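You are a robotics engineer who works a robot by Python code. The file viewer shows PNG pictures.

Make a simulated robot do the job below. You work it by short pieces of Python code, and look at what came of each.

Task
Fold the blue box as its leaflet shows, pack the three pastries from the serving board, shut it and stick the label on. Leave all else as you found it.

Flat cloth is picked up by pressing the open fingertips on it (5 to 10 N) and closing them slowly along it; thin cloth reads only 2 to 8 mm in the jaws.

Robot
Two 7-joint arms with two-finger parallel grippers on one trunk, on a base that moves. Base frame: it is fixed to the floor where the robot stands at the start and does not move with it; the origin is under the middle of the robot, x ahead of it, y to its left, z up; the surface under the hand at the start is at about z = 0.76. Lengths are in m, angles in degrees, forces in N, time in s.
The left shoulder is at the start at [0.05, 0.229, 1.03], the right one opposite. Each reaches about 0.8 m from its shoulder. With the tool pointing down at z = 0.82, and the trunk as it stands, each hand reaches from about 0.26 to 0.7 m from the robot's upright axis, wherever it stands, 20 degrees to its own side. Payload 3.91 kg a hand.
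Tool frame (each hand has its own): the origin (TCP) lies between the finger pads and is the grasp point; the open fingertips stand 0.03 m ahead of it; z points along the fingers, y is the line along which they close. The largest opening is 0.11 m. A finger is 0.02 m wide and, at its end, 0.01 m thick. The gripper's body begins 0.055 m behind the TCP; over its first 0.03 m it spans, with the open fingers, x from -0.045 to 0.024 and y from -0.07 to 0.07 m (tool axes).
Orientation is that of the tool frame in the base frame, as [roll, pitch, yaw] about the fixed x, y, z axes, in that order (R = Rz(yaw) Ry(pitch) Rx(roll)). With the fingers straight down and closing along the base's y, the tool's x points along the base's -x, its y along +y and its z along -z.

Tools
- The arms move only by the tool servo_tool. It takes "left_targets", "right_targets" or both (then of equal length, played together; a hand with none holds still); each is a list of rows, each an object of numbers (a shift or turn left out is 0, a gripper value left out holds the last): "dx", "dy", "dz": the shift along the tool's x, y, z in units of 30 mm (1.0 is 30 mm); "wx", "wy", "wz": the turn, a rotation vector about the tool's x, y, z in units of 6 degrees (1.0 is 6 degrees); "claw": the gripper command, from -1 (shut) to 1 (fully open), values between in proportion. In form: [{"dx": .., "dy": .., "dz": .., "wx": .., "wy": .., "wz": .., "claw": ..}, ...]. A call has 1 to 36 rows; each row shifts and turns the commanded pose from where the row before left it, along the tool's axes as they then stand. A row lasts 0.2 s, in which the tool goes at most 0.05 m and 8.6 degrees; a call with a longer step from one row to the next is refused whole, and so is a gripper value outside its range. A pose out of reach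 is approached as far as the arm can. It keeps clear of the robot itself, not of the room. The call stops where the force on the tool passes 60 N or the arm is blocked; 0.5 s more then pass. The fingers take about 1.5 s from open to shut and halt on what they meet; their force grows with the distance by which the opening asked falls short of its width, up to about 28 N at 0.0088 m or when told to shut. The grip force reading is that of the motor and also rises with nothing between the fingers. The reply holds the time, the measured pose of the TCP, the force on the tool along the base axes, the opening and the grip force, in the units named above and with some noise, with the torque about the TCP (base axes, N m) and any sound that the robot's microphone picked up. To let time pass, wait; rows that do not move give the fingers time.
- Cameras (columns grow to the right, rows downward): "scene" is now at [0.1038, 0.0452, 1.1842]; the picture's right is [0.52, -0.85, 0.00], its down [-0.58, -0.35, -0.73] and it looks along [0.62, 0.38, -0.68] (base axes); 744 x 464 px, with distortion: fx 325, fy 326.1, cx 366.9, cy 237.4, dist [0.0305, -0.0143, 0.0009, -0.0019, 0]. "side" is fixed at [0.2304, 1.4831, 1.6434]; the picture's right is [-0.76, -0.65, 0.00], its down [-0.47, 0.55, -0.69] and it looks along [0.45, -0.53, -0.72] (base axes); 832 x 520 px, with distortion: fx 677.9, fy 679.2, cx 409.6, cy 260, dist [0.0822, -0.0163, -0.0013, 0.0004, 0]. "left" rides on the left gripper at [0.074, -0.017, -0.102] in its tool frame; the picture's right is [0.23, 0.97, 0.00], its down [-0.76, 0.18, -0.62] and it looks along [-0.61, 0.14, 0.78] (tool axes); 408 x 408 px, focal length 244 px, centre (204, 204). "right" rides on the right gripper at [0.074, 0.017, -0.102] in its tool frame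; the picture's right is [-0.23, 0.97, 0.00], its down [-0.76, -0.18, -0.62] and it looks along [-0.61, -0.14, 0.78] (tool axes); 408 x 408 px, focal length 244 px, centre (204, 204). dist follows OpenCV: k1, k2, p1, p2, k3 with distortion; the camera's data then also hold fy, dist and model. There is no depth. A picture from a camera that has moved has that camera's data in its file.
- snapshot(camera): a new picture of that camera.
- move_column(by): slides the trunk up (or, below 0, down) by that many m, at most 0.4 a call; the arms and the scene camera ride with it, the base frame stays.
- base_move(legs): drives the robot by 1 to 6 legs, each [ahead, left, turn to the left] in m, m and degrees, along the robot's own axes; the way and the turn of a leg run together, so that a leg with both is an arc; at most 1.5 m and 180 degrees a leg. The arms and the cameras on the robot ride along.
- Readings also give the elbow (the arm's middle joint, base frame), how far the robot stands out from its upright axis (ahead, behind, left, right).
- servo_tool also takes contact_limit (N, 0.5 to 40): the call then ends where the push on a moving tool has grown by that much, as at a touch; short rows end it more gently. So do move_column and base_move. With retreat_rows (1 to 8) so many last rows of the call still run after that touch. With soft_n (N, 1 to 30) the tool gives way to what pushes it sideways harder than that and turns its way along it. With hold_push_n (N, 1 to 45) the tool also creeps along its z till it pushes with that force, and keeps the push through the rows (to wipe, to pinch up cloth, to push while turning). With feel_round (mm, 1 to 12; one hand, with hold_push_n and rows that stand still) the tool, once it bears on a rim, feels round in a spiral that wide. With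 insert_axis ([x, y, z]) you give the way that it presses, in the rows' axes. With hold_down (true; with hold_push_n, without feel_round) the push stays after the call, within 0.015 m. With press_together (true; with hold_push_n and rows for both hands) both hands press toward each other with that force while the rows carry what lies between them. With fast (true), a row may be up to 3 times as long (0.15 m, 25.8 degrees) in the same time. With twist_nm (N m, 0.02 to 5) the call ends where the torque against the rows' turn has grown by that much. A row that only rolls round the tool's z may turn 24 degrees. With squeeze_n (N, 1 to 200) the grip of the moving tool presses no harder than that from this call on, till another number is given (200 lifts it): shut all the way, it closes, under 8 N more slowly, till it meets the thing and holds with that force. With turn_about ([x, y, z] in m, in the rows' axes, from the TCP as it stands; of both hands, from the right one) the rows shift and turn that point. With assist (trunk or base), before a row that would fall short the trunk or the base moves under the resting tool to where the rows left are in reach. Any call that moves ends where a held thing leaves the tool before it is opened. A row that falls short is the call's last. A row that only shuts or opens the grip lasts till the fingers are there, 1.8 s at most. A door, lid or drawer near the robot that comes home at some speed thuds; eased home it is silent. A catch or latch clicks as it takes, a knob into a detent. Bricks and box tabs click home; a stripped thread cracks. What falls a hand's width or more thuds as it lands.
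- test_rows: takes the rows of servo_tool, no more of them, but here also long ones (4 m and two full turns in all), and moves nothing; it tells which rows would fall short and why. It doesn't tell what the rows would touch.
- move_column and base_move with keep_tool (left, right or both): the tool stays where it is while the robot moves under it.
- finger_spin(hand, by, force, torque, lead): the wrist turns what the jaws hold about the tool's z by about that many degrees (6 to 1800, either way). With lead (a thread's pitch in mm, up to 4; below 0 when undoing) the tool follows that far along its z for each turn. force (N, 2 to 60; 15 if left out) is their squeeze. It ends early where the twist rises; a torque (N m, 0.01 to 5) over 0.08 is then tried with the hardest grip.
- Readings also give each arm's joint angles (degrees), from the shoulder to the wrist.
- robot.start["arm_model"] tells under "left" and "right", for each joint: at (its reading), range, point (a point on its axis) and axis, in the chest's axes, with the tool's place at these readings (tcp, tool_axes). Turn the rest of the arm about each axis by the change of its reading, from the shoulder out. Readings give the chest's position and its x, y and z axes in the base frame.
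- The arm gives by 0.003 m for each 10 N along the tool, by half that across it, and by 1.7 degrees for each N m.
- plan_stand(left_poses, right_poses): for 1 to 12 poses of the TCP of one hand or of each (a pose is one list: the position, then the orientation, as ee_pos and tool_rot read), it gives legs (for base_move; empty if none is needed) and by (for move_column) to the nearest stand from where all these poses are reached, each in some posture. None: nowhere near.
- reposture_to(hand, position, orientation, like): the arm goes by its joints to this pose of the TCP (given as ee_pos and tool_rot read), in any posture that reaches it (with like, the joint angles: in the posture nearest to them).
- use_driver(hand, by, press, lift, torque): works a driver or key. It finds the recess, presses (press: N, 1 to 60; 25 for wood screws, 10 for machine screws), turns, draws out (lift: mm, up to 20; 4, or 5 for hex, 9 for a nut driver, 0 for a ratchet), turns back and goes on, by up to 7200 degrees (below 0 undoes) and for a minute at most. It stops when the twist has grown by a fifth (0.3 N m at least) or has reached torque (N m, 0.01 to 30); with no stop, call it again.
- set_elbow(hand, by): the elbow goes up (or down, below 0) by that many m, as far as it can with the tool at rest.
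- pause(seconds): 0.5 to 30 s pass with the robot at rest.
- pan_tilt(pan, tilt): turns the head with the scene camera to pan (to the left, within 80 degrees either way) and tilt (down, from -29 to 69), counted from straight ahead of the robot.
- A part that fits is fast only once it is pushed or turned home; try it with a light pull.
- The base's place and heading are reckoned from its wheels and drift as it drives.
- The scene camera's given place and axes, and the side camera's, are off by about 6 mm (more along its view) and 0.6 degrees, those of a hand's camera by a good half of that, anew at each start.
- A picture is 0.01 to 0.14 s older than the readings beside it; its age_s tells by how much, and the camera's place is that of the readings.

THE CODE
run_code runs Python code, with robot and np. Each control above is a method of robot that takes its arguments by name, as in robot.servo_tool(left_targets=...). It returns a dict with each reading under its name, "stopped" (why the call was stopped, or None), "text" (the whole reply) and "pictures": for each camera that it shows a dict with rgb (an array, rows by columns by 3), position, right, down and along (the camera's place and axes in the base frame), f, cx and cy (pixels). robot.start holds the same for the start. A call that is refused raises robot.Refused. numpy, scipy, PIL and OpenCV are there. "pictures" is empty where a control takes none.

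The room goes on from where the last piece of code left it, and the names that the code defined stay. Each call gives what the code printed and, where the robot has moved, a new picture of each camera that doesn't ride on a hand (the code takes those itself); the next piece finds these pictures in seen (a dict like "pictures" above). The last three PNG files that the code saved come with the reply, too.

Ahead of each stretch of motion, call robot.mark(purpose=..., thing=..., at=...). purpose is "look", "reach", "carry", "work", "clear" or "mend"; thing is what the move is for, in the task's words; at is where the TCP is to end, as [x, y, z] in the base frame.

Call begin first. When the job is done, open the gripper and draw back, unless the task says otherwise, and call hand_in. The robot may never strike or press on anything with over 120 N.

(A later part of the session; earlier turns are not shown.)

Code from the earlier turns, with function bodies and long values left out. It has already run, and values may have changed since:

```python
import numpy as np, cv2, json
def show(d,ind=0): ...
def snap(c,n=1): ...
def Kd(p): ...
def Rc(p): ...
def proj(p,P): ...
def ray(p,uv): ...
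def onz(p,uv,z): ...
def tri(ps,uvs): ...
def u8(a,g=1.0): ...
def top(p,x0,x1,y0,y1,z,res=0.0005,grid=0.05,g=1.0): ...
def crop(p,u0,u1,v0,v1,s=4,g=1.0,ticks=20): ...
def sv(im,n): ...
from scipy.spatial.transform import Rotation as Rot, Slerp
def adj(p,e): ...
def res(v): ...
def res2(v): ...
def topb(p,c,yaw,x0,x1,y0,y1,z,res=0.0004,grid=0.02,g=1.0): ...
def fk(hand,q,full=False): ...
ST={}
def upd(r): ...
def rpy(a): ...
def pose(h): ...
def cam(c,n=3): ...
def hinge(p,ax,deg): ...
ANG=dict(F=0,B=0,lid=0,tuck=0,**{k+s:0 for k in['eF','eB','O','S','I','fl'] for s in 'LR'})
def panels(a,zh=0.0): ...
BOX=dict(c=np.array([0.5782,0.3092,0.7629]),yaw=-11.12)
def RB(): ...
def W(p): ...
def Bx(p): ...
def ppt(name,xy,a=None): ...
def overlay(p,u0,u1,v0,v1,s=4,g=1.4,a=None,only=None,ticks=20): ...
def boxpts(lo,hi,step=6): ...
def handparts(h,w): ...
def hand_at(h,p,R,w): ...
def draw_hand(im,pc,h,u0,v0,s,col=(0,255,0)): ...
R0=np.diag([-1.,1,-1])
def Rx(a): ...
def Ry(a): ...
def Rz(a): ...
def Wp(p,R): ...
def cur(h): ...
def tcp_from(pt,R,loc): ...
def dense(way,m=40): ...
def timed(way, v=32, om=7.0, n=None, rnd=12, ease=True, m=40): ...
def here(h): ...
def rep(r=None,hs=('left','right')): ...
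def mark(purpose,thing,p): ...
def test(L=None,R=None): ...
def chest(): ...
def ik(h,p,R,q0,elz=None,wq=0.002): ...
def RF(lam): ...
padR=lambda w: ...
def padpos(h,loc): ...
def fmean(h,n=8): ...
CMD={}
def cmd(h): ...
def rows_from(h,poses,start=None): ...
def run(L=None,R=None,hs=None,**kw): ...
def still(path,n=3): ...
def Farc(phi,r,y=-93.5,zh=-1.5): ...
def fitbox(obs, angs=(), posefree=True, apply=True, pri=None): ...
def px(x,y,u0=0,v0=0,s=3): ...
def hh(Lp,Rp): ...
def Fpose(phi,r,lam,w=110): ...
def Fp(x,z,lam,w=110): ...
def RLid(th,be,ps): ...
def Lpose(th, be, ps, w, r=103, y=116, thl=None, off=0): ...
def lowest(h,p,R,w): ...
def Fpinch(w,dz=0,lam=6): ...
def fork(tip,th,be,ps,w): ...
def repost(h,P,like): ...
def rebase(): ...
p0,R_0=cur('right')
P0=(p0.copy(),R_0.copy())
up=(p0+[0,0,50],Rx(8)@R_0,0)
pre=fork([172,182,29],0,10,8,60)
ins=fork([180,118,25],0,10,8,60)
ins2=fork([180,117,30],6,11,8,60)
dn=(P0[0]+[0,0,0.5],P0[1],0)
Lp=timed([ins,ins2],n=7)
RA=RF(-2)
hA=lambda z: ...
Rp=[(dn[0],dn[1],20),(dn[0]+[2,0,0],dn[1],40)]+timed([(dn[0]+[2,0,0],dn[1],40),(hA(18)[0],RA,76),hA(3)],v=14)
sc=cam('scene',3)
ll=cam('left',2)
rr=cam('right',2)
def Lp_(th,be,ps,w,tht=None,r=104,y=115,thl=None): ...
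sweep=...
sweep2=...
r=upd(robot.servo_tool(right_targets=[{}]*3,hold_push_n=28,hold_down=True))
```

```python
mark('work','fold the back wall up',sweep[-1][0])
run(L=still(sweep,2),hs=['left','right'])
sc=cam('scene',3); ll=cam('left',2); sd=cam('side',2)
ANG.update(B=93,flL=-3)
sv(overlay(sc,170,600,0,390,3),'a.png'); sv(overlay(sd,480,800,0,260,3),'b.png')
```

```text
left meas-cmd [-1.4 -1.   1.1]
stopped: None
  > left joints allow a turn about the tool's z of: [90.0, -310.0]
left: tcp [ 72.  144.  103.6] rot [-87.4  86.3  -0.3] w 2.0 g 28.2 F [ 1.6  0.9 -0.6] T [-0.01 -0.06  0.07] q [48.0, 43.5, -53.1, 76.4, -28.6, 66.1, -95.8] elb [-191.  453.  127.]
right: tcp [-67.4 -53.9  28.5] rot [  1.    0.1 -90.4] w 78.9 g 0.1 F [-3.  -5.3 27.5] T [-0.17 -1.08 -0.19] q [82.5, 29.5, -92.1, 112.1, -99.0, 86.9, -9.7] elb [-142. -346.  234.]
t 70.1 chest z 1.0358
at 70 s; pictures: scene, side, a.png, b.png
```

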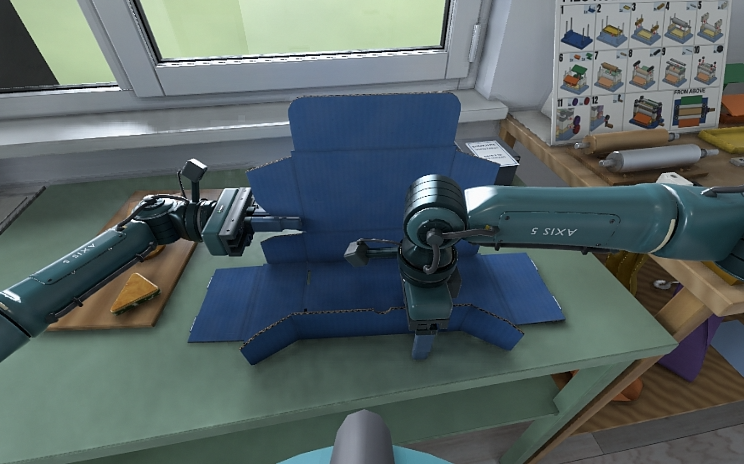

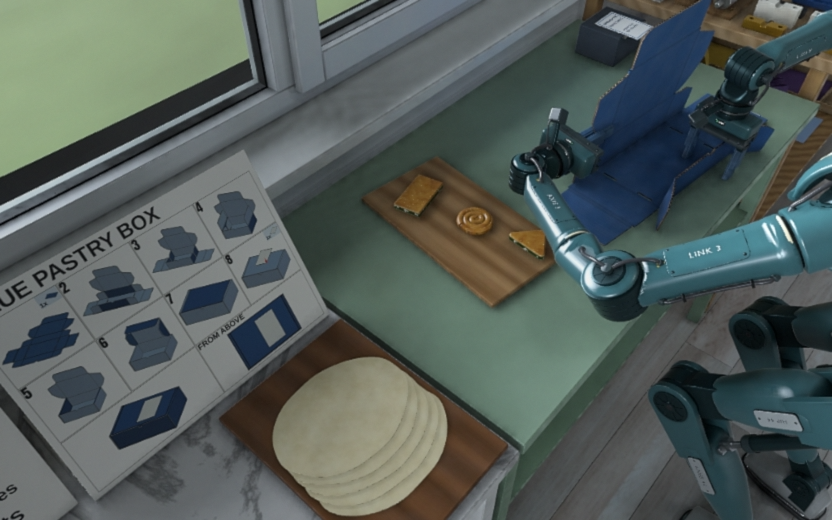

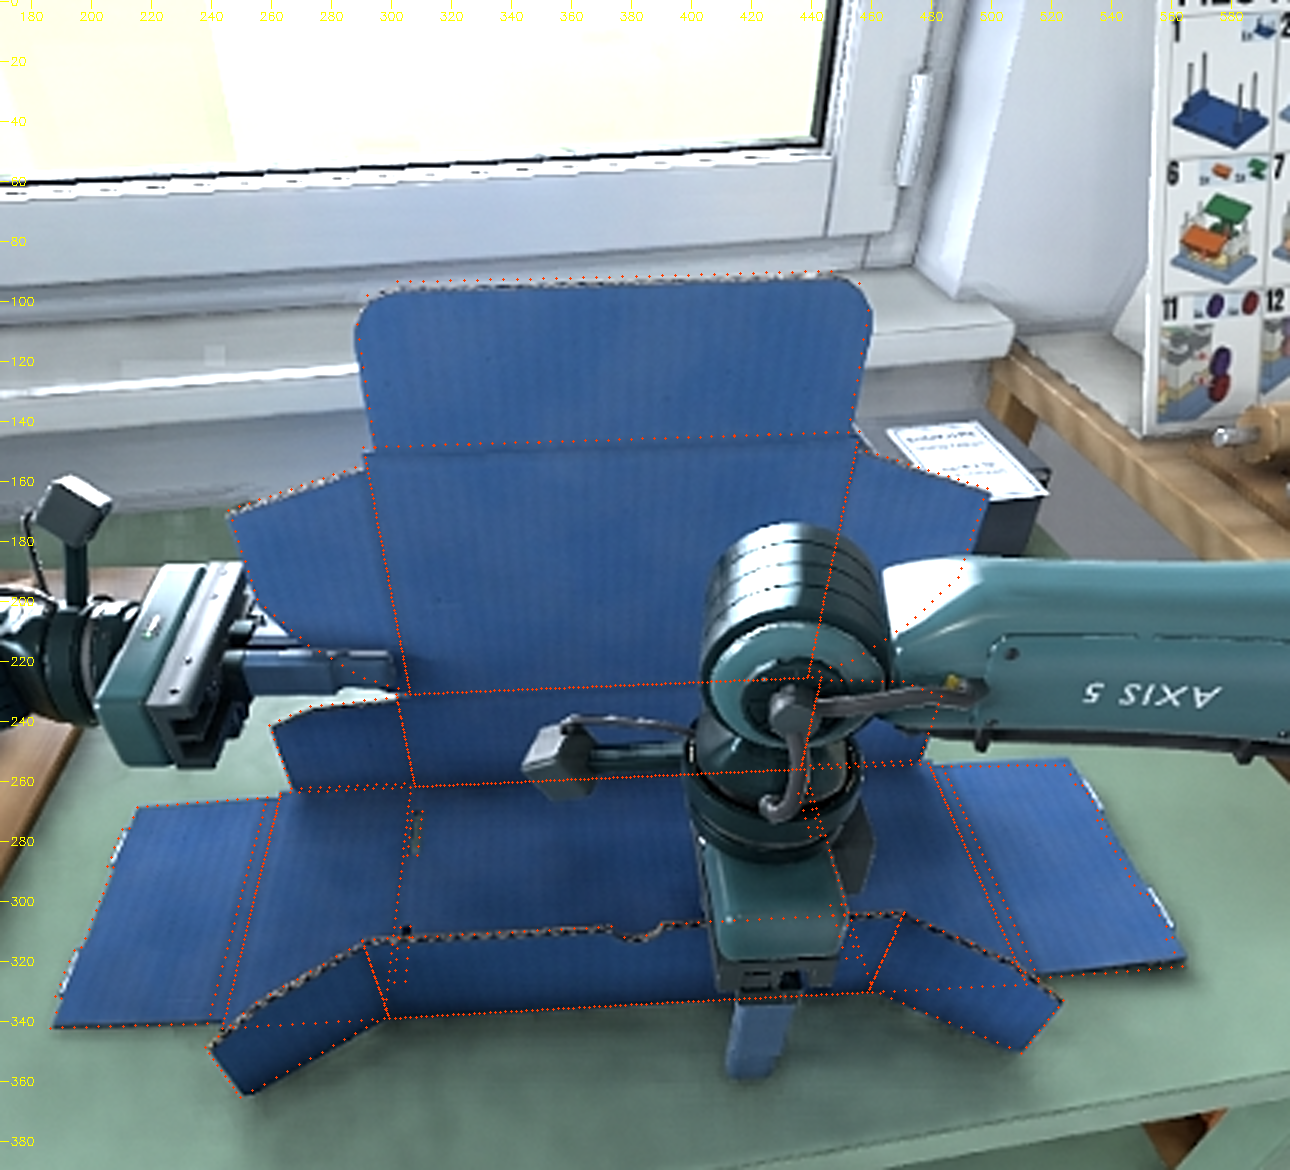

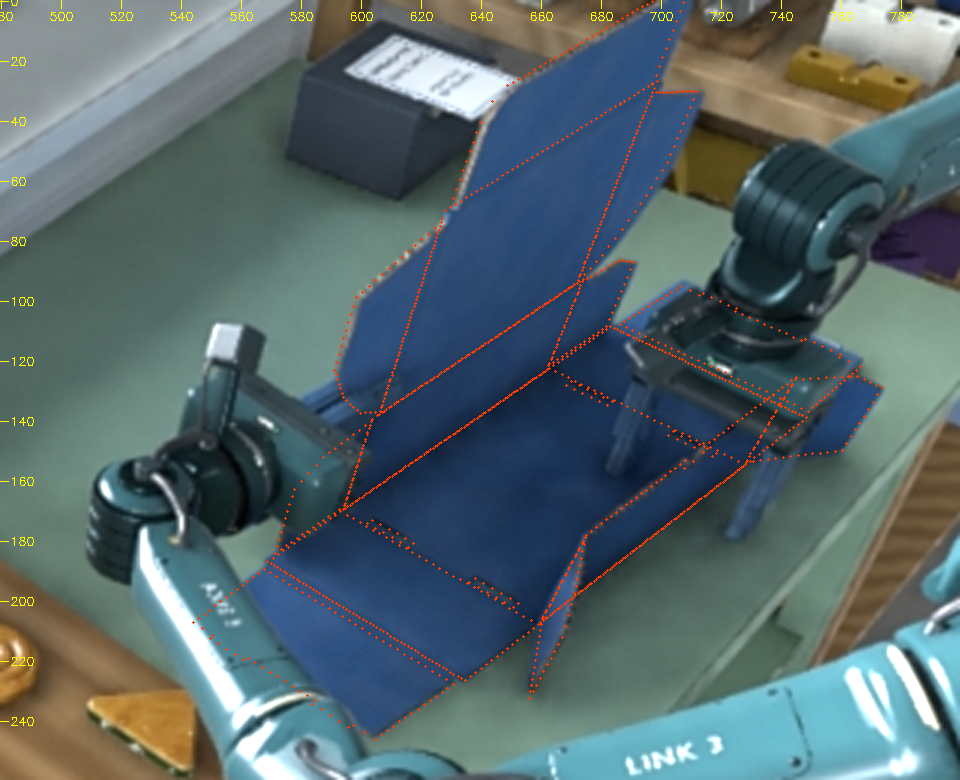

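```python
CMD.pop('right',None)
p,R=cur('right')
Rp=timed([(p,R,79),(p+[2,0,40],RF(0),72),(np.array([-62,-85,122.]),RF(0),70),(np.array([-35,-190,140.]),RF(0),70),(np.array([-10,-290,120.]),RF(0),70)],v=34)
mark('clear','blue box',Rp[-1][0]); run(R=Rp)
print(robot.test_rows(left_targets=rows_from('left',sweep2))['text'])
mark('work','crease the back wall well past upright',sweep2[9][0])
run(L=still(sweep2[:10],2))
sc=cam('scene',2); sd=cam('side',2)
ANG.update(B=153,lid=-5,flL=-27,eBL=-50,eBR=-50)
sv(overlay(sc,130,620,180,460,3),'a.png'); sv(overlay(sd,520,832,40,300,4),'b.png')
```

```text
right meas-cmd [  1.7   1.1 -14.1]
stopped: None
  > right joints allow a turn about the tool's z of: [220.0, -120.0]
right: tcp [  -8.3 -288.9  105.9] rot [ -2.9   0.  -89.5] w 70.3 g 0.3 F [ 0.  -0.1  0.8] T [-0.02  0.02 -0.01] q [88.0, 58.3, -83.9, 99.7, -88.6, 96.9, -52.1] elb [-248. -458.  274.]
t 72.7 chest z 1.0394
every row is in reach
left meas-cmd [ 3.1  0.4 11.9]
stopped: None
  > left joints allow a turn about the tool's z of: [40.0, -350.0]
left: tcp [ -5.2 141.6  69.2] rot [-65.8  29.7  -1. ] w 2.8 g 28.0 F [ 2.9  0.8 22.7] T [-0.88 -0.35  0.07] q [43.7, 49.0, -49.9, 93.3, -51.8, 70.1, -136.3] elb [-216.  478.  129.]
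t 75.6 chest z 1.0387
at 78 s; pictures: scene, side, a.png, b.png
```

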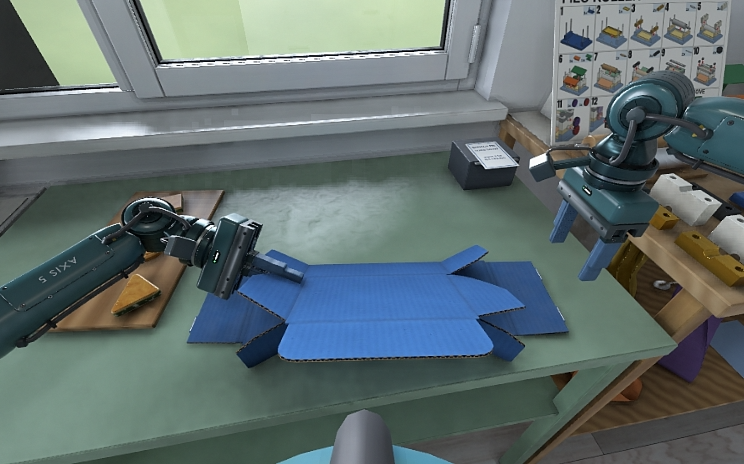

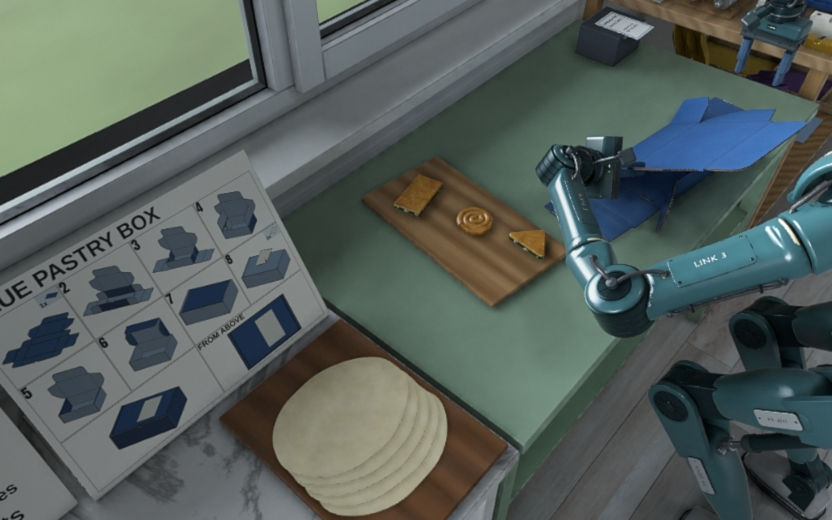

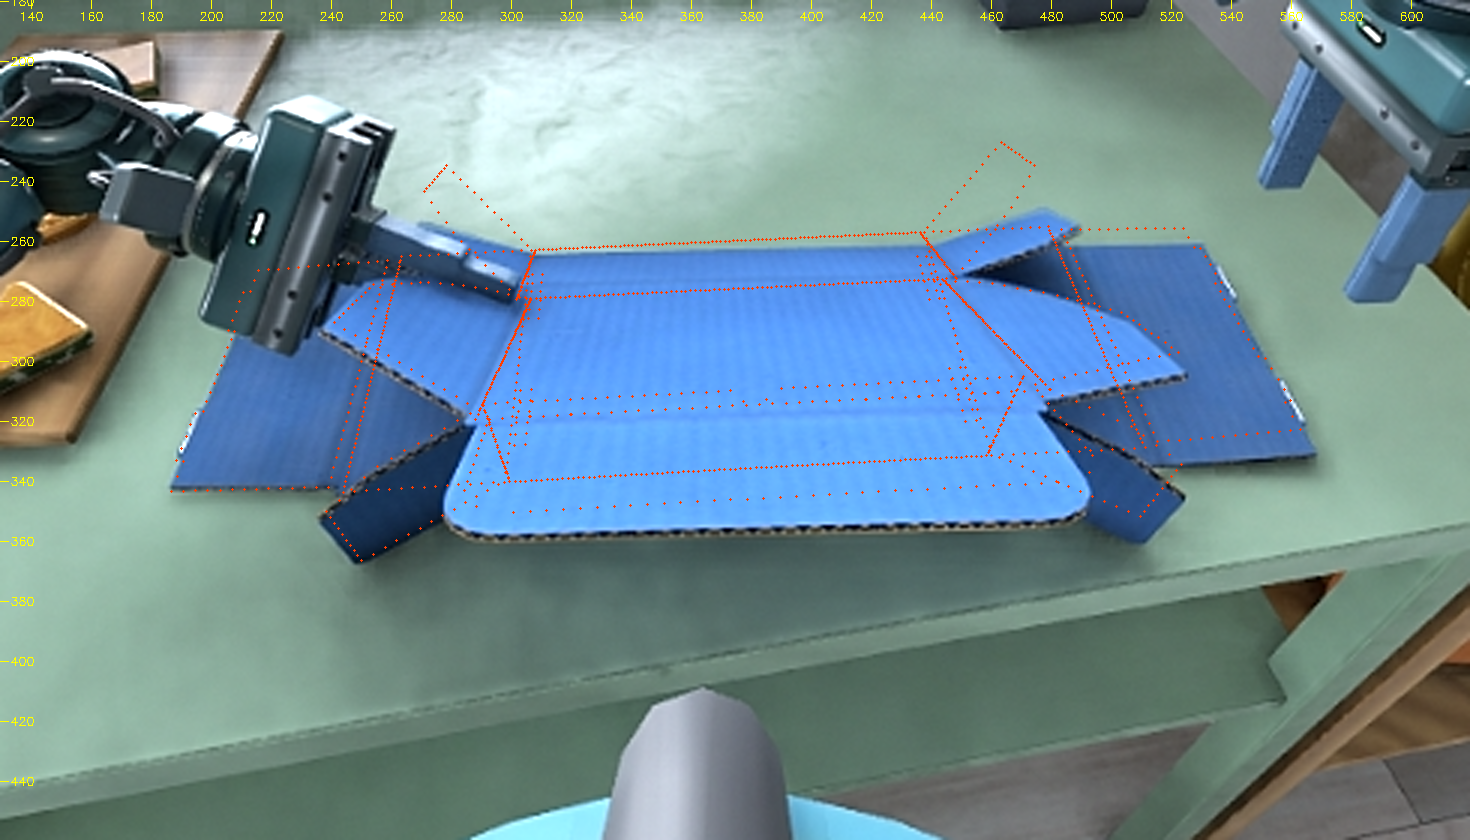

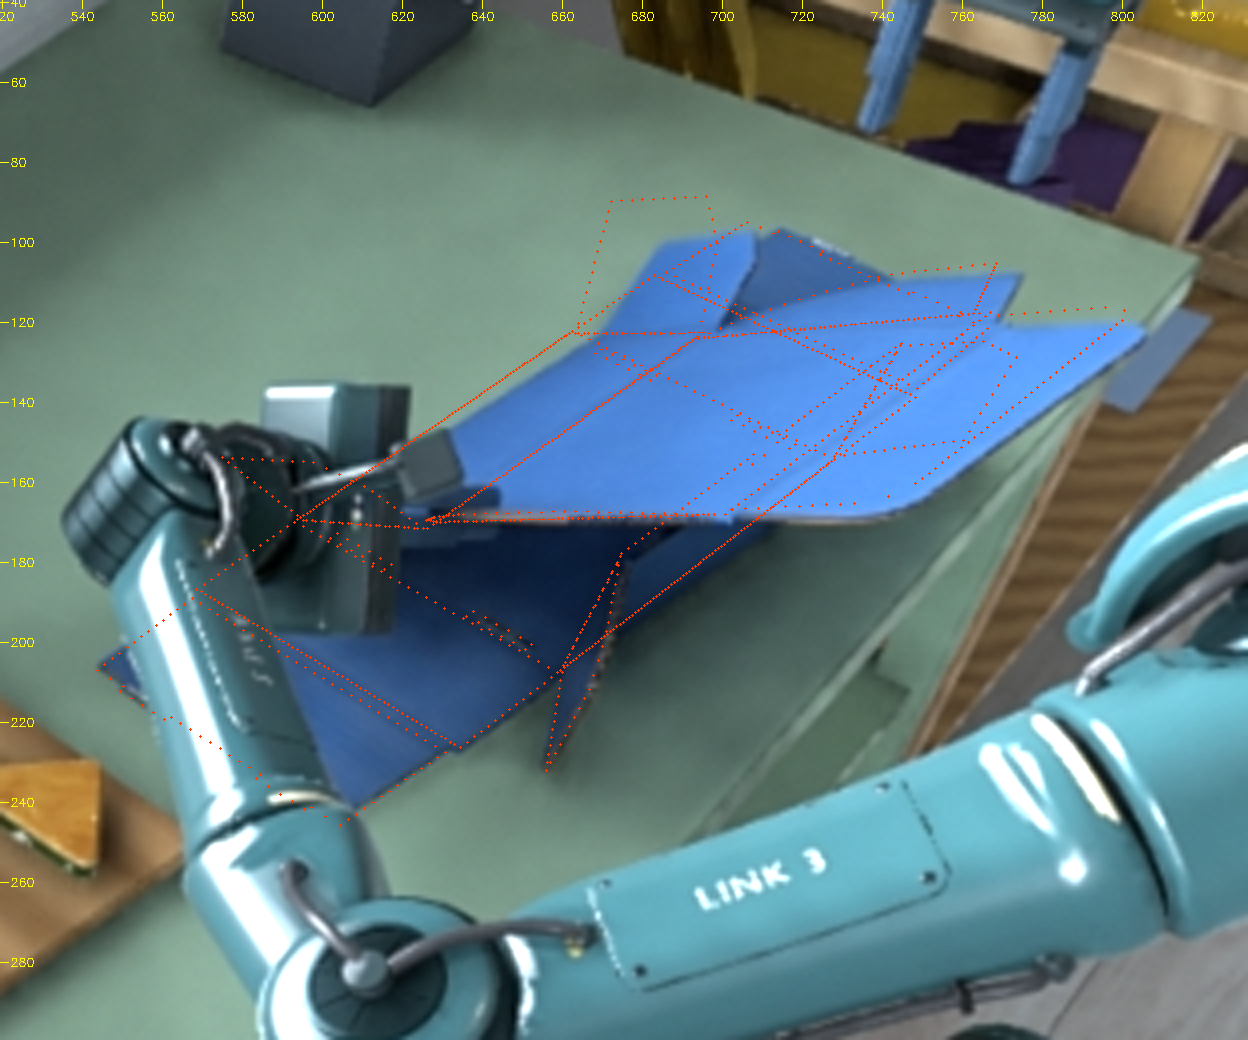

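```python
a_=lambda x,y:px(x,y,130,180,3); b_=lambda x,y:px(x,y,520,40,4)
ob=[(sc,a_(171,490),'IL',(-71,279)),(sc,a_(1316,456),'IR',(-71,-279)),(sc,a_(1203,246),'IR',(71,-279)),(sc,a_(1044,208),'eBR',(80.5,-190,-3)),(sc,a_(1080,229),'eBR',(135,-190,-1.5)),
(sc,a_(960,276),'B',(153,-113,-3)),(sc,a_(1040,410),'lid',(304,-110,-3)),(sc,a_(478,422),'lid',(304,110,-3)),(sc,a_(1187,376),'flR',(272,-177,-1.5)),
(sd,b_(665,241),'eBR',(80.5,-190,-3)),(sd,b_(752,233),'eBR',(135,-190,-3)),(sd,b_(718,327),'B',(153,-113,-3)),(sd,b_(1022,274),'flR',(272,-177,-3)),(sd,b_(732,520),'lid',(304,110,-3))]
BOXo=dict(BOX)
fitbox(ob,['B','lid','eBR','flR']); print(BOX); rep()
ANG['eBL']=ANG['eBR']
ll=cam('left',2); sv(overlay(ll,0,408,0,300,3),'b.png'); sv(draw_hand(overlay(sc,190,330,210,320,8),sc,'left',190,210,8),'a.png')
```

```text
shift [-6.6 -1.7 -1.8] {'B': np.float64(148.5), 'lid': np.float64(2.7), 'eBR': np.float64(-17.5), 'flR': np.float64(1.4)} res [ 0.3 -1.1 -0.3  0.2 -1.  -0.1  0.7 -1.6  0.9 -0.5 -1.4 -0.1  4.4  0.1 -3.3  1.   0.3  0.4 -0.4  1.2  1.1  0.8 -1.2 -0.2 -0.8 -0.5 -0.8 -0.7]
{'c': array([0.5503, 0.303 , 0.7624]), 'yaw': np.float64(-9.36711109571625)}
left: tcp [ -3.1 143.3  69.2] rot [-65.8  29.7   0.8] w 2.8 g 28.0 F [ 2.9  0.9 22.7] T [-0.87 -0.38  0.07] q [43.7, 49.0, -49.9, 93.3, -51.8, 70.1, -136.3] elb [-224.  473.  129.]
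right: tcp [   7.7 -287.   107. ] rot [ -2.8  -0.2 -87.8] w 70.3 g 0.1 F [ 0.6  0.2 -0.5] T [-0.01  0.01  0.02] q [88.0, 58.4, -83.9, 100.0, -88.6, 97.0, -51.8] elb [-226. -463.  274.]
t 75.6 chest z 1.0387
at 78 s; pictures: b.png, a.png
```

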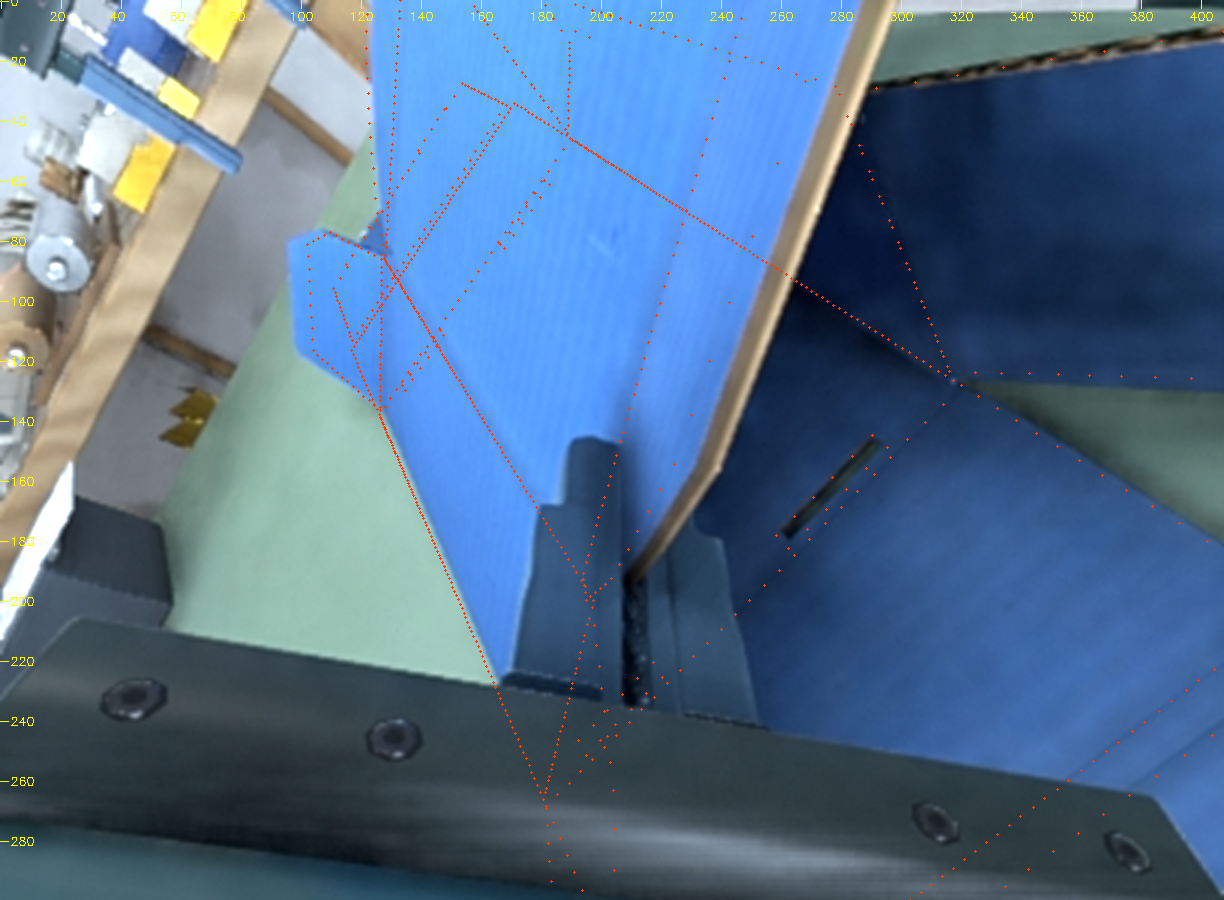

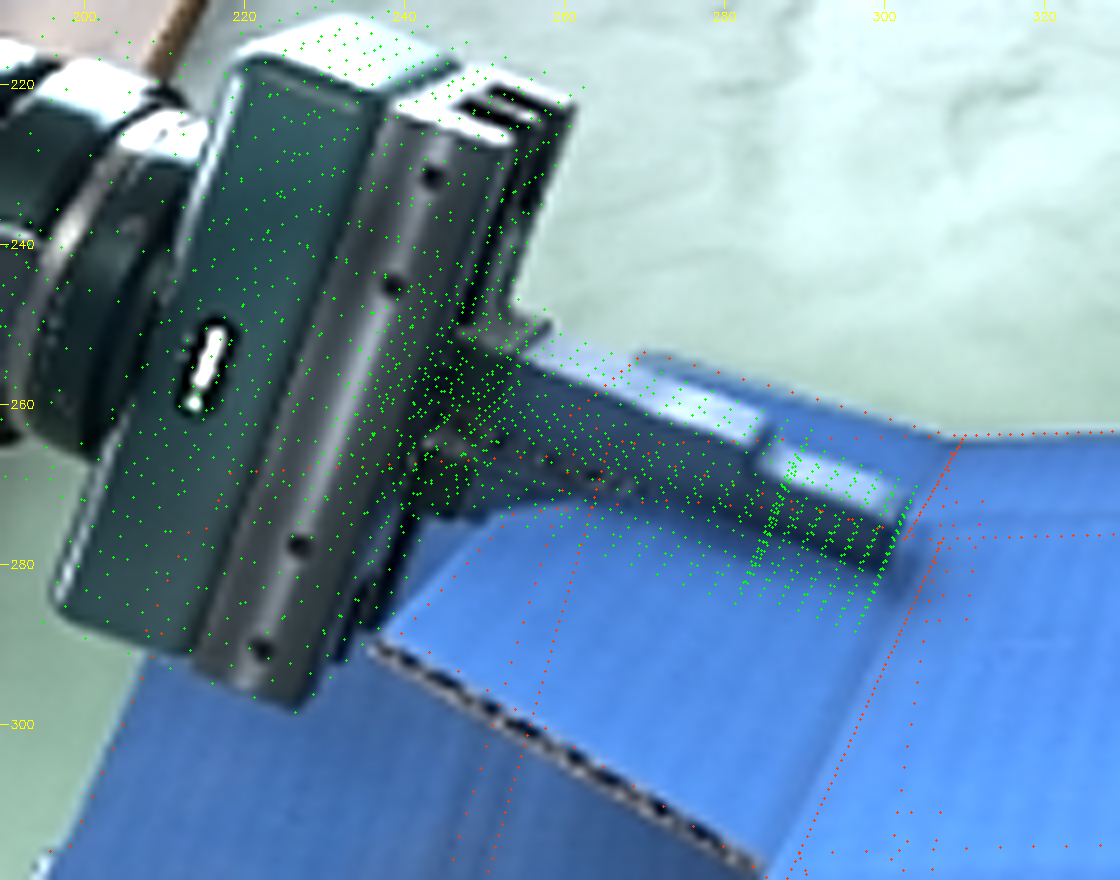

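```python
BOXn=dict(BOX); BOX.update(BOXo)
back=[Lp_(th,be,0,0,thl=thl) for th,be,thl in[(151,-25,146),(144,-22,140.5),(135,-18,133.5),(126,-15,126),(118,-13,118),(110,-11,110),(102,-10,102),(94,-9,94),(87,-8,87),(82,-8,82),(79,-8,79),(78,-8,78)]]
mark('work','set the back wall upright',back[-1][0])
run(L=still(back,4))
sc=cam('scene',2); sd=cam('side',2)
ANG.update(B=78,lid=0,flL=-8,eBL=-9,eBR=-9,flR=0)
sv(overlay(sc,170,600,60,390,3),'a.png'); sv(overlay(sd,480,800,0,260,3),'b.png')
```

```text
left meas-cmd [-1.4  0.2  0.4]
stopped: None
  > left joints allow a turn about the tool's z of: [100.0, -280.0]
left: tcp [102.  144.8  99.6] rot [ 97.4  78.1 179.2] w 2.1 g 28.1 F [0.5 1.1 1.9] T [0.06 0.01 0.  ] q [53.9, 35.5, -53.7, 60.3, -28.9, 78.5, -82.1] elb [-158.  419.  124.]
t 81.5 chest z 1.0313
at 82 s; pictures: scene, side, a.png, b.png
```

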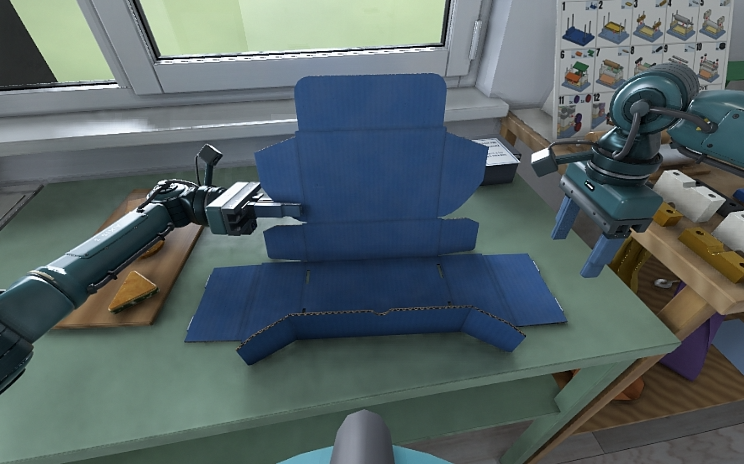

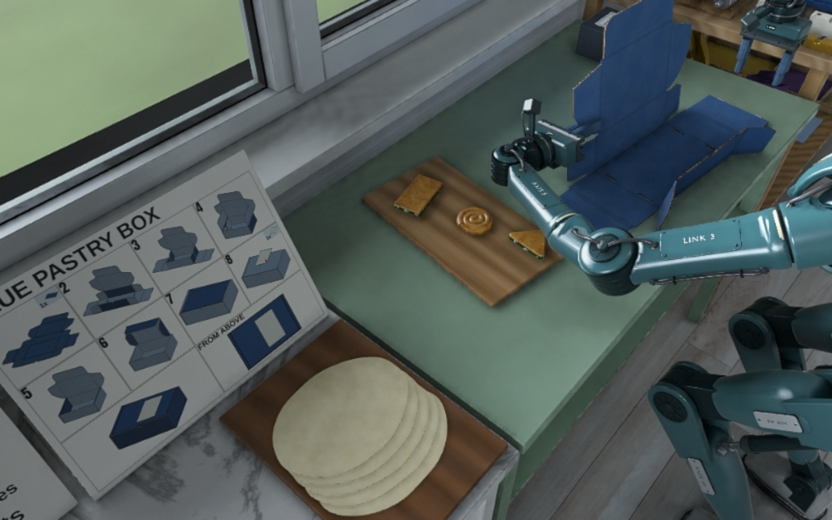

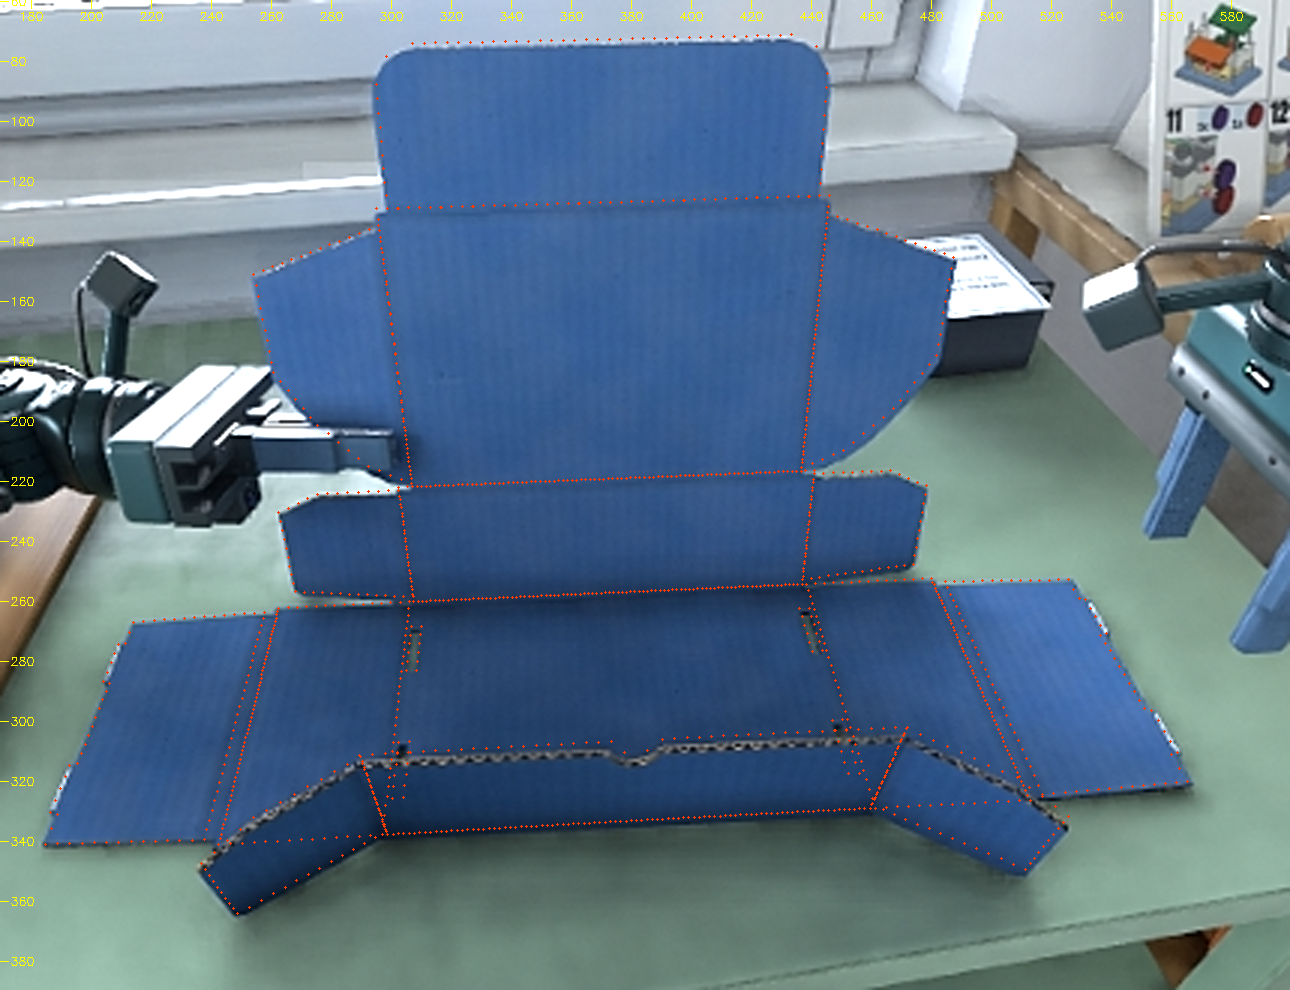

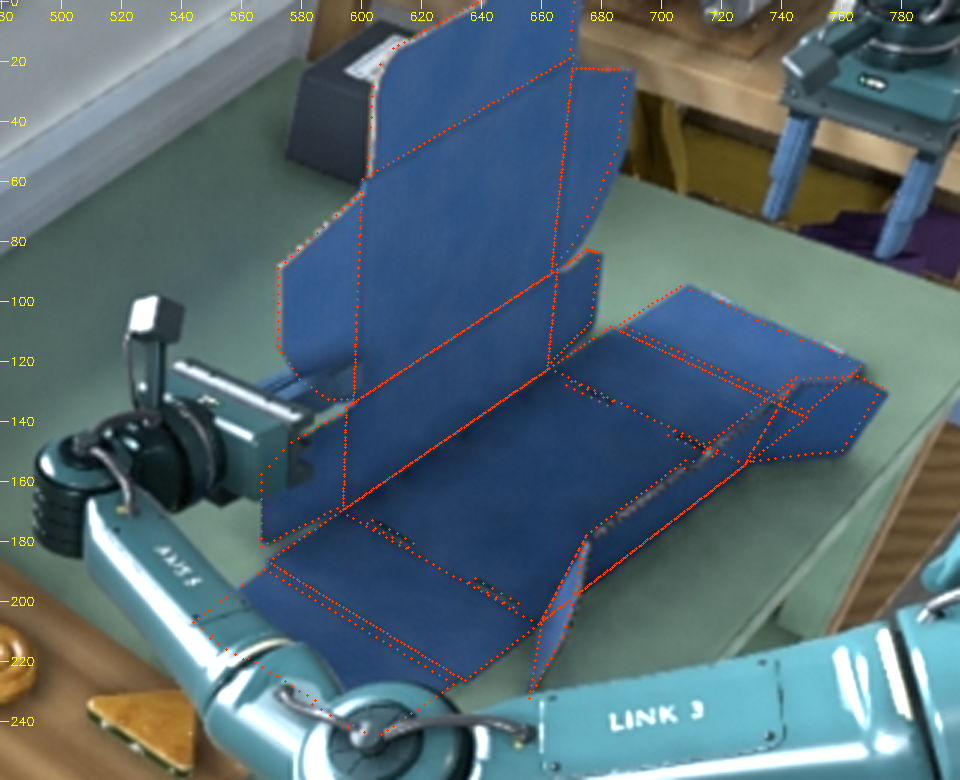

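```python
from matplotlib.path import Path as MPath
```

```text
Traceback (most recent call last):
  File "code40", line 2, in <module>
    from matplotlib.path import Path as MPath
ModuleNotFoundError: No module named 'matplotlib'
at 82 s; pictures: none, as the robot has not moved
```

```python
def polydist(Q,poly):
    # Q Nx2 ; distance to polygon (0 inside)
    a=poly; b=np.roll(poly,-1,0); d=b-a
    t=np.clip(((Q[:,None,:]-a)*d).sum(-1)/(d*d).sum(-1),0,1)
    D=np.linalg.norm(Q[:,None,:]-(a+t[...,None]*d),axis=-1).min(1)
    y=Q[:,1:2]; x=Q[:,0:1]
    with np.errstate(divide='ignore',invalid='ignore'):
        cr=((a[:,1]>y)!=(b[:,1]>y))&(x<d[:,0]*(y-a[:,1])/d[:,1]+a[:,0])
    D[cr.sum(1)%2==1]=0
    return D
def clear(h,P,a=None,skip=(),parts=None,top=2):
    H=hand_at(h,P[0],P[1],P[2]); out=[]
    for n,(T,pts) in panels(a or ANG,-1.5).items():
        if n[0]=='s': continue
        Ti=np.linalg.inv(T)
        for k,v in H.items():
            if (n in skip) or ((n,k[0]) in skip) or (parts and k not in parts): continue
            q=v@Ti[:3,:3].T+Ti[:3,3]; dz=np.maximum(np.abs(q[:,2]+1.5)-1.4,0); m=dz<40
            if not m.any(): continue
            out.append((round(float(np.hypot(polydist(q[m,:2],pts[:,:2]),dz[m]).min()),1),n,k))
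    return sorted(out)[:top]
def tipP(t,R,w=0): return (np.array(t,float)-R@np.array([0,0,30.]),R,w)
def ear_pose(h,name,e,d,R,z,gap=0.0):
    # shut fingers touching the outer face of ear `name` at fold e, about d from its crease, lowest point at height z
    a=dict(ANG); a[name]=e; T=panels(a,-1.5)[name][0]; g=1 if name[2]=='L' else -1; f=1 if name[1]=='B' else -1
    n=T[:3,2]; q=(T@np.array([f*(77+z+6),g*(117.5+d),-3,1.]))[:3]
    H=hand_at(h,np.zeros(3),R,0); F=np.vstack([H['fp'],H['fm']])
    p=q-R@np.array([0,0,30.]); p[2]=z-F[:,2].min()
    nh=np.array([n[0],n[1],0]); nh/=np.linalg.norm(nh)
    Ti=np.linalg.inv(T)
    for i in range(3):
        L=(F+p)@Ti[:3,:3].T+Ti[:3,3]; m=polydist(L[:,:2],panels(a)[name][1][:,:2])<1.0
        if not m.any(): m[:]=True
        p=p-nh*(L[m,2].max()+3+gap)/(n@nh)
    return (p,R,0)
ANG.update(F=83,B=78,eBL=-9,eBR=-9,eFL=-29,eFR=-29,flL=-10)
BOX['c']=W([-1,0.5,0])
RE=lambda lean,bk,g=1: Ry(-bk)@Rx(-lean*g)@R0
es=[(-9,50,40,0),(10,52,40,0),(32,54,38,0),(55,55,35,2),(78,55,32,6),(100,55,30,10),(122,55,28,14),(142,55,26,16),(158,55,25,17),(168,55,25,17),(172,55,25,17)]
pb=[ear_pose('left','eBL',e,d,RE(l,b),15) for e,d,l,b in es]
q=ST['left_joint angles']
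for (e,_,_,_),P in zip(es,pb):
    a=dict(ANG); a['eBL']=e; a['B']=78; o=ik('left',P[0],P[1],q,190); q=o[0]
    a2=dict(a); a2['B']=90 if e<100 else 78
    print(e,np.round(P[0]+30*P[1][:,2]),clear('left',P,a,skip=[('eBL','f'),'OL','base']),clear('left',P,a2,skip=['eBL','OL','base'],top=1),o[0],o[1])
```

```text
-9 [111. 163.  21.] [(7.0, 'flL', 'body'), (35.1, 'eBL', 'mtm')] [(9.1, 'flL', 'body')] [  68.8   44.1  -70.1   76.6  -70.8   70.4 -153. ] 0.0
10 [ 89. 172.  21.] [(13.6, 'flL', 'body'), (23.8, 'SL', 'fp')] [(16.4, 'flL', 'body')] [  67.1   48.4  -69.6   83.2  -70.9   69.1 -151.1] 0.0
32 [ 66. 171.  21.] [(22.2, 'flL', 'body'), (23.5, 'SL', 'fp')] [(13.1, 'flL', 'body')] [  65.8   51.3  -68.8   90.3  -74.1   68.7 -146.2] 0.0
55 [ 45. 160.  21.] [(27.3, 'flL', 'body'), (31.9, 'SL', 'fp')] [(9.5, 'flL', 'body')] [  65.    52.7  -68.6   98.2  -80.1   67.4 -139.4] 0.0
78 [ 31. 140.  21.] [(41.1, 'eBL', 'mtm'), (43.4, 'B', 'fm')] [(17.3, 'flL', 'body')] [  65.3   52.3  -69.8  105.5  -88.5   65.5 -131.4] 0.0
100 [ 26. 119.  22.] [(42.1, 'eBL', 'mtm'), (44.8, 'eBL', 'body')] [(58.9, 'eFL', 'cam')] [  66.5   50.4  -71.8  109.7  -96.1   64.1 -124.6] 0.0
122 [ 29. 100.  22.] [(39.7, 'B', 'fp'), (44.6, 'eFL', 'cam')] [(39.7, 'B', 'fp')] [  67.9   47.5  -74.   111.7 -103.5   63.8 -118.8] 0.0
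142 [38. 82. 22.] [(30.8, 'B', 'fp'), (32.9, 'B', 'fm')] [(30.8, 'B', 'fp')] [  69.5   43.4  -75.5  110.2 -107.8   65.2 -115.4] 0.0
158 [51. 71. 22.] [(18.6, 'B', 'fp'), (20.6, 'B', 'fm')] [(18.6, 'B', 'fp')] [  70.5   40.2  -76.1  107.4 -109.4   65.8 -114.9] 0.0
168 [60. 66. 22.] [(9.2, 'B', 'fp'), (11.2, 'B', 'fm')] [(9.2, 'B', 'fp')] [  70.9   38.6  -76.2  104.8 -108.9   65.7 -116. ] 0.0
172 [63. 65. 22.] [(6.3, 'B', 'fp'), (8.3, 'B', 'fm')] [(6.3, 'B', 'fp')] [  71.    38.1  -76.2  104.  -108.8   65.7 -116.3] 0.0
at 82 s; pictures: none, as the robot has not moved
```

```python
es=[(-9,53,47,0),(10,53,46,0),(32,54,43,0),(55,55,39,2),(78,55,35,6),(100,55,31,10),(122,55,28,14),(142,55,26,16),(158,55,25,17),(168,55,25,17),(172,55,25,17)]
pb=[ear_pose('left','eBL',e,d,RE(l,b),14) for e,d,l,b in es]
rebase(); CMD.pop('left',None)
p,R=cur('left'); preB=ear_pose('left','eBL',-9,55,RE(48,0),14,gap=8)
mid=Slerp([0,1],Rot.from_matrix([R,preB[1]]))
rel=[(p,R,12),(p,R,24)]
Lp=rel+timed([(p,R,24),(p-R[:,2]*45+[3,0,0],R,24),tipP([128,212,80],mid(0.45).as_matrix(),14),tipP([132,200,42],mid(0.85).as_matrix(),4),preB],v=26)
print(len(Lp),[clear('left',x,top=1,skip=['OL','SL','IL']) for x in Lp]); print([min(lowest('left',*x).values()) for x in Lp])
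RHd=Rx(18)@RF(0)
hp=lambda z:(tcp_from([0,-66,z],RHd,[-10,0,30]),RHd,80)
Rp=timed([here('right'),(np.array([0,-170,95.]),Rx(10)@RF(0),78),hp(28),hp(4)],n=len(Lp)-2,v=26)+[hp(-3),hp(-9.5)]
print([clear('right',x,top=1,skip=['OR','SR','IR','base']) for x in Rp[::2]],lowest('right',*hp(0)))
print(min(hh(x,hp(0))[0] for x in pb))
print(robot.test_rows(left_targets=rows_from('left',Lp),right_targets=rows_from('right',Rp))['text'])
```

```text
21 [[(2.6, 'flL', 'fm')], [(8.6, 'flL', 'fm')], [(9.2, 'flL', 'fm')], [(10.3, 'flL', 'fp')], [(10.2, 'flL', 'fp')], [(14.6, 'flL', 'fp')], [(19.9, 'flL', 'fm')], [(21.9, 'eBL', 'fp')], [(23.0, 'eBL', 'fp')], [(26.2, 'eBL', 'fp')], [(32.8, 'eBL', 'fp')], [(36.2, 'eBL', 'fp')], [(32.4, 'eBL', 'fp')], [(28.3, 'eBL', 'fp')], [(25.6, 'eBL', 'fp')], [(24.1, 'eBL', 'fp')], [(23.5, 'eBL', 'fm')], [(22.1, 'eBL', 'fm')], [(17.0, 'eBL', 'fm')], [(11.1, 'eBL', 'fm')], [(7.2, 'eBL', 'fm')]]
[44, 44, 43, 43, 46, 52, 54, 52, 51, 51, 51, 51, 50, 49, 44, 39, 34, 30, 23, 17, 14]
[[(158.6, 'F', 'fm')], [(131.7, 'F', 'fm')], [(103.2, 'F', 'fm')], [(75.8, 'F', 'fm')], [(51.3, 'F', 'fm')], [(34.8, 'F', 'fm')], [(31.3, 'F', 'fm')], [(29.7, 'F', 'fm')], [(27.8, 'F', 'fm')], [(25.6, 'F', 'fm')], [(24.0, 'F', 'fm')]] {'fp': 0, 'fm': 0, 'body': 77, 'wrist': 119, 'cam': 146}
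71.8
every row is in reach
at 82 s; pictures: scene, side
```

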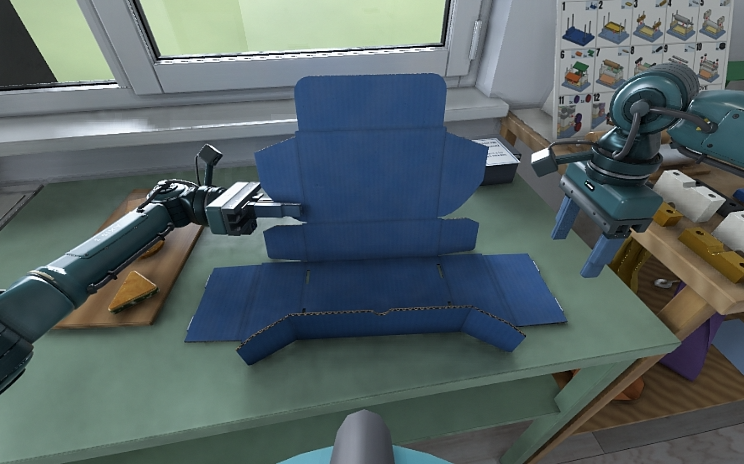

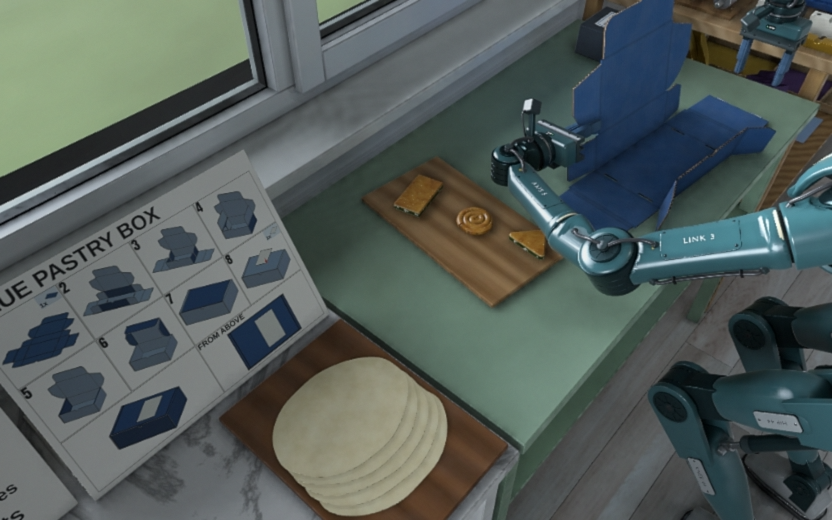

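```python
mark('reach','left back ear of the blue box',Lp[-1][0])
run(L=still(Lp,2),R=still(Rp,2))
sc=cam('scene',2); sd=cam('side',2)
sv(overlay(sc,170,600,60,390,3),'a.png')
```

```text
left meas-cmd [ 1.6 -1.3 -1.1]
right meas-cmd [ 2.1  1.  10.5]
stopped: None
  > left joints allow a turn about the tool's z of: [10.0, -360.0]
  > right joints allow a turn about the tool's z of: [200.0, -140.0]
left: tcp [120.4 188.1  40.4] rot [-48.2  -0.2  -0.1] w 0.0 g 21.5 F [-0.2  0.4 -0.3] T [ 0.03 -0.01  0.01] q [62.7, 42.6, -61.7, 71.1, -67.0, 71.9, -160.3] elb [-153.  449.  166.]
right: tcp [  2.1 -64.7  32.6] rot [  0.2  18.3 -89.9] w 79.7 g 0.0 F [-0.7 -2.2 19.3] T [-0.06  0.25  0.04] q [77.2, 35.9, -83.4, 99.8, -91.0, 75.0, -31.1] elb [-165. -374.  213.]
t 86.9 chest z 1.028
at 87 s; pictures: scene, side, a.png
```

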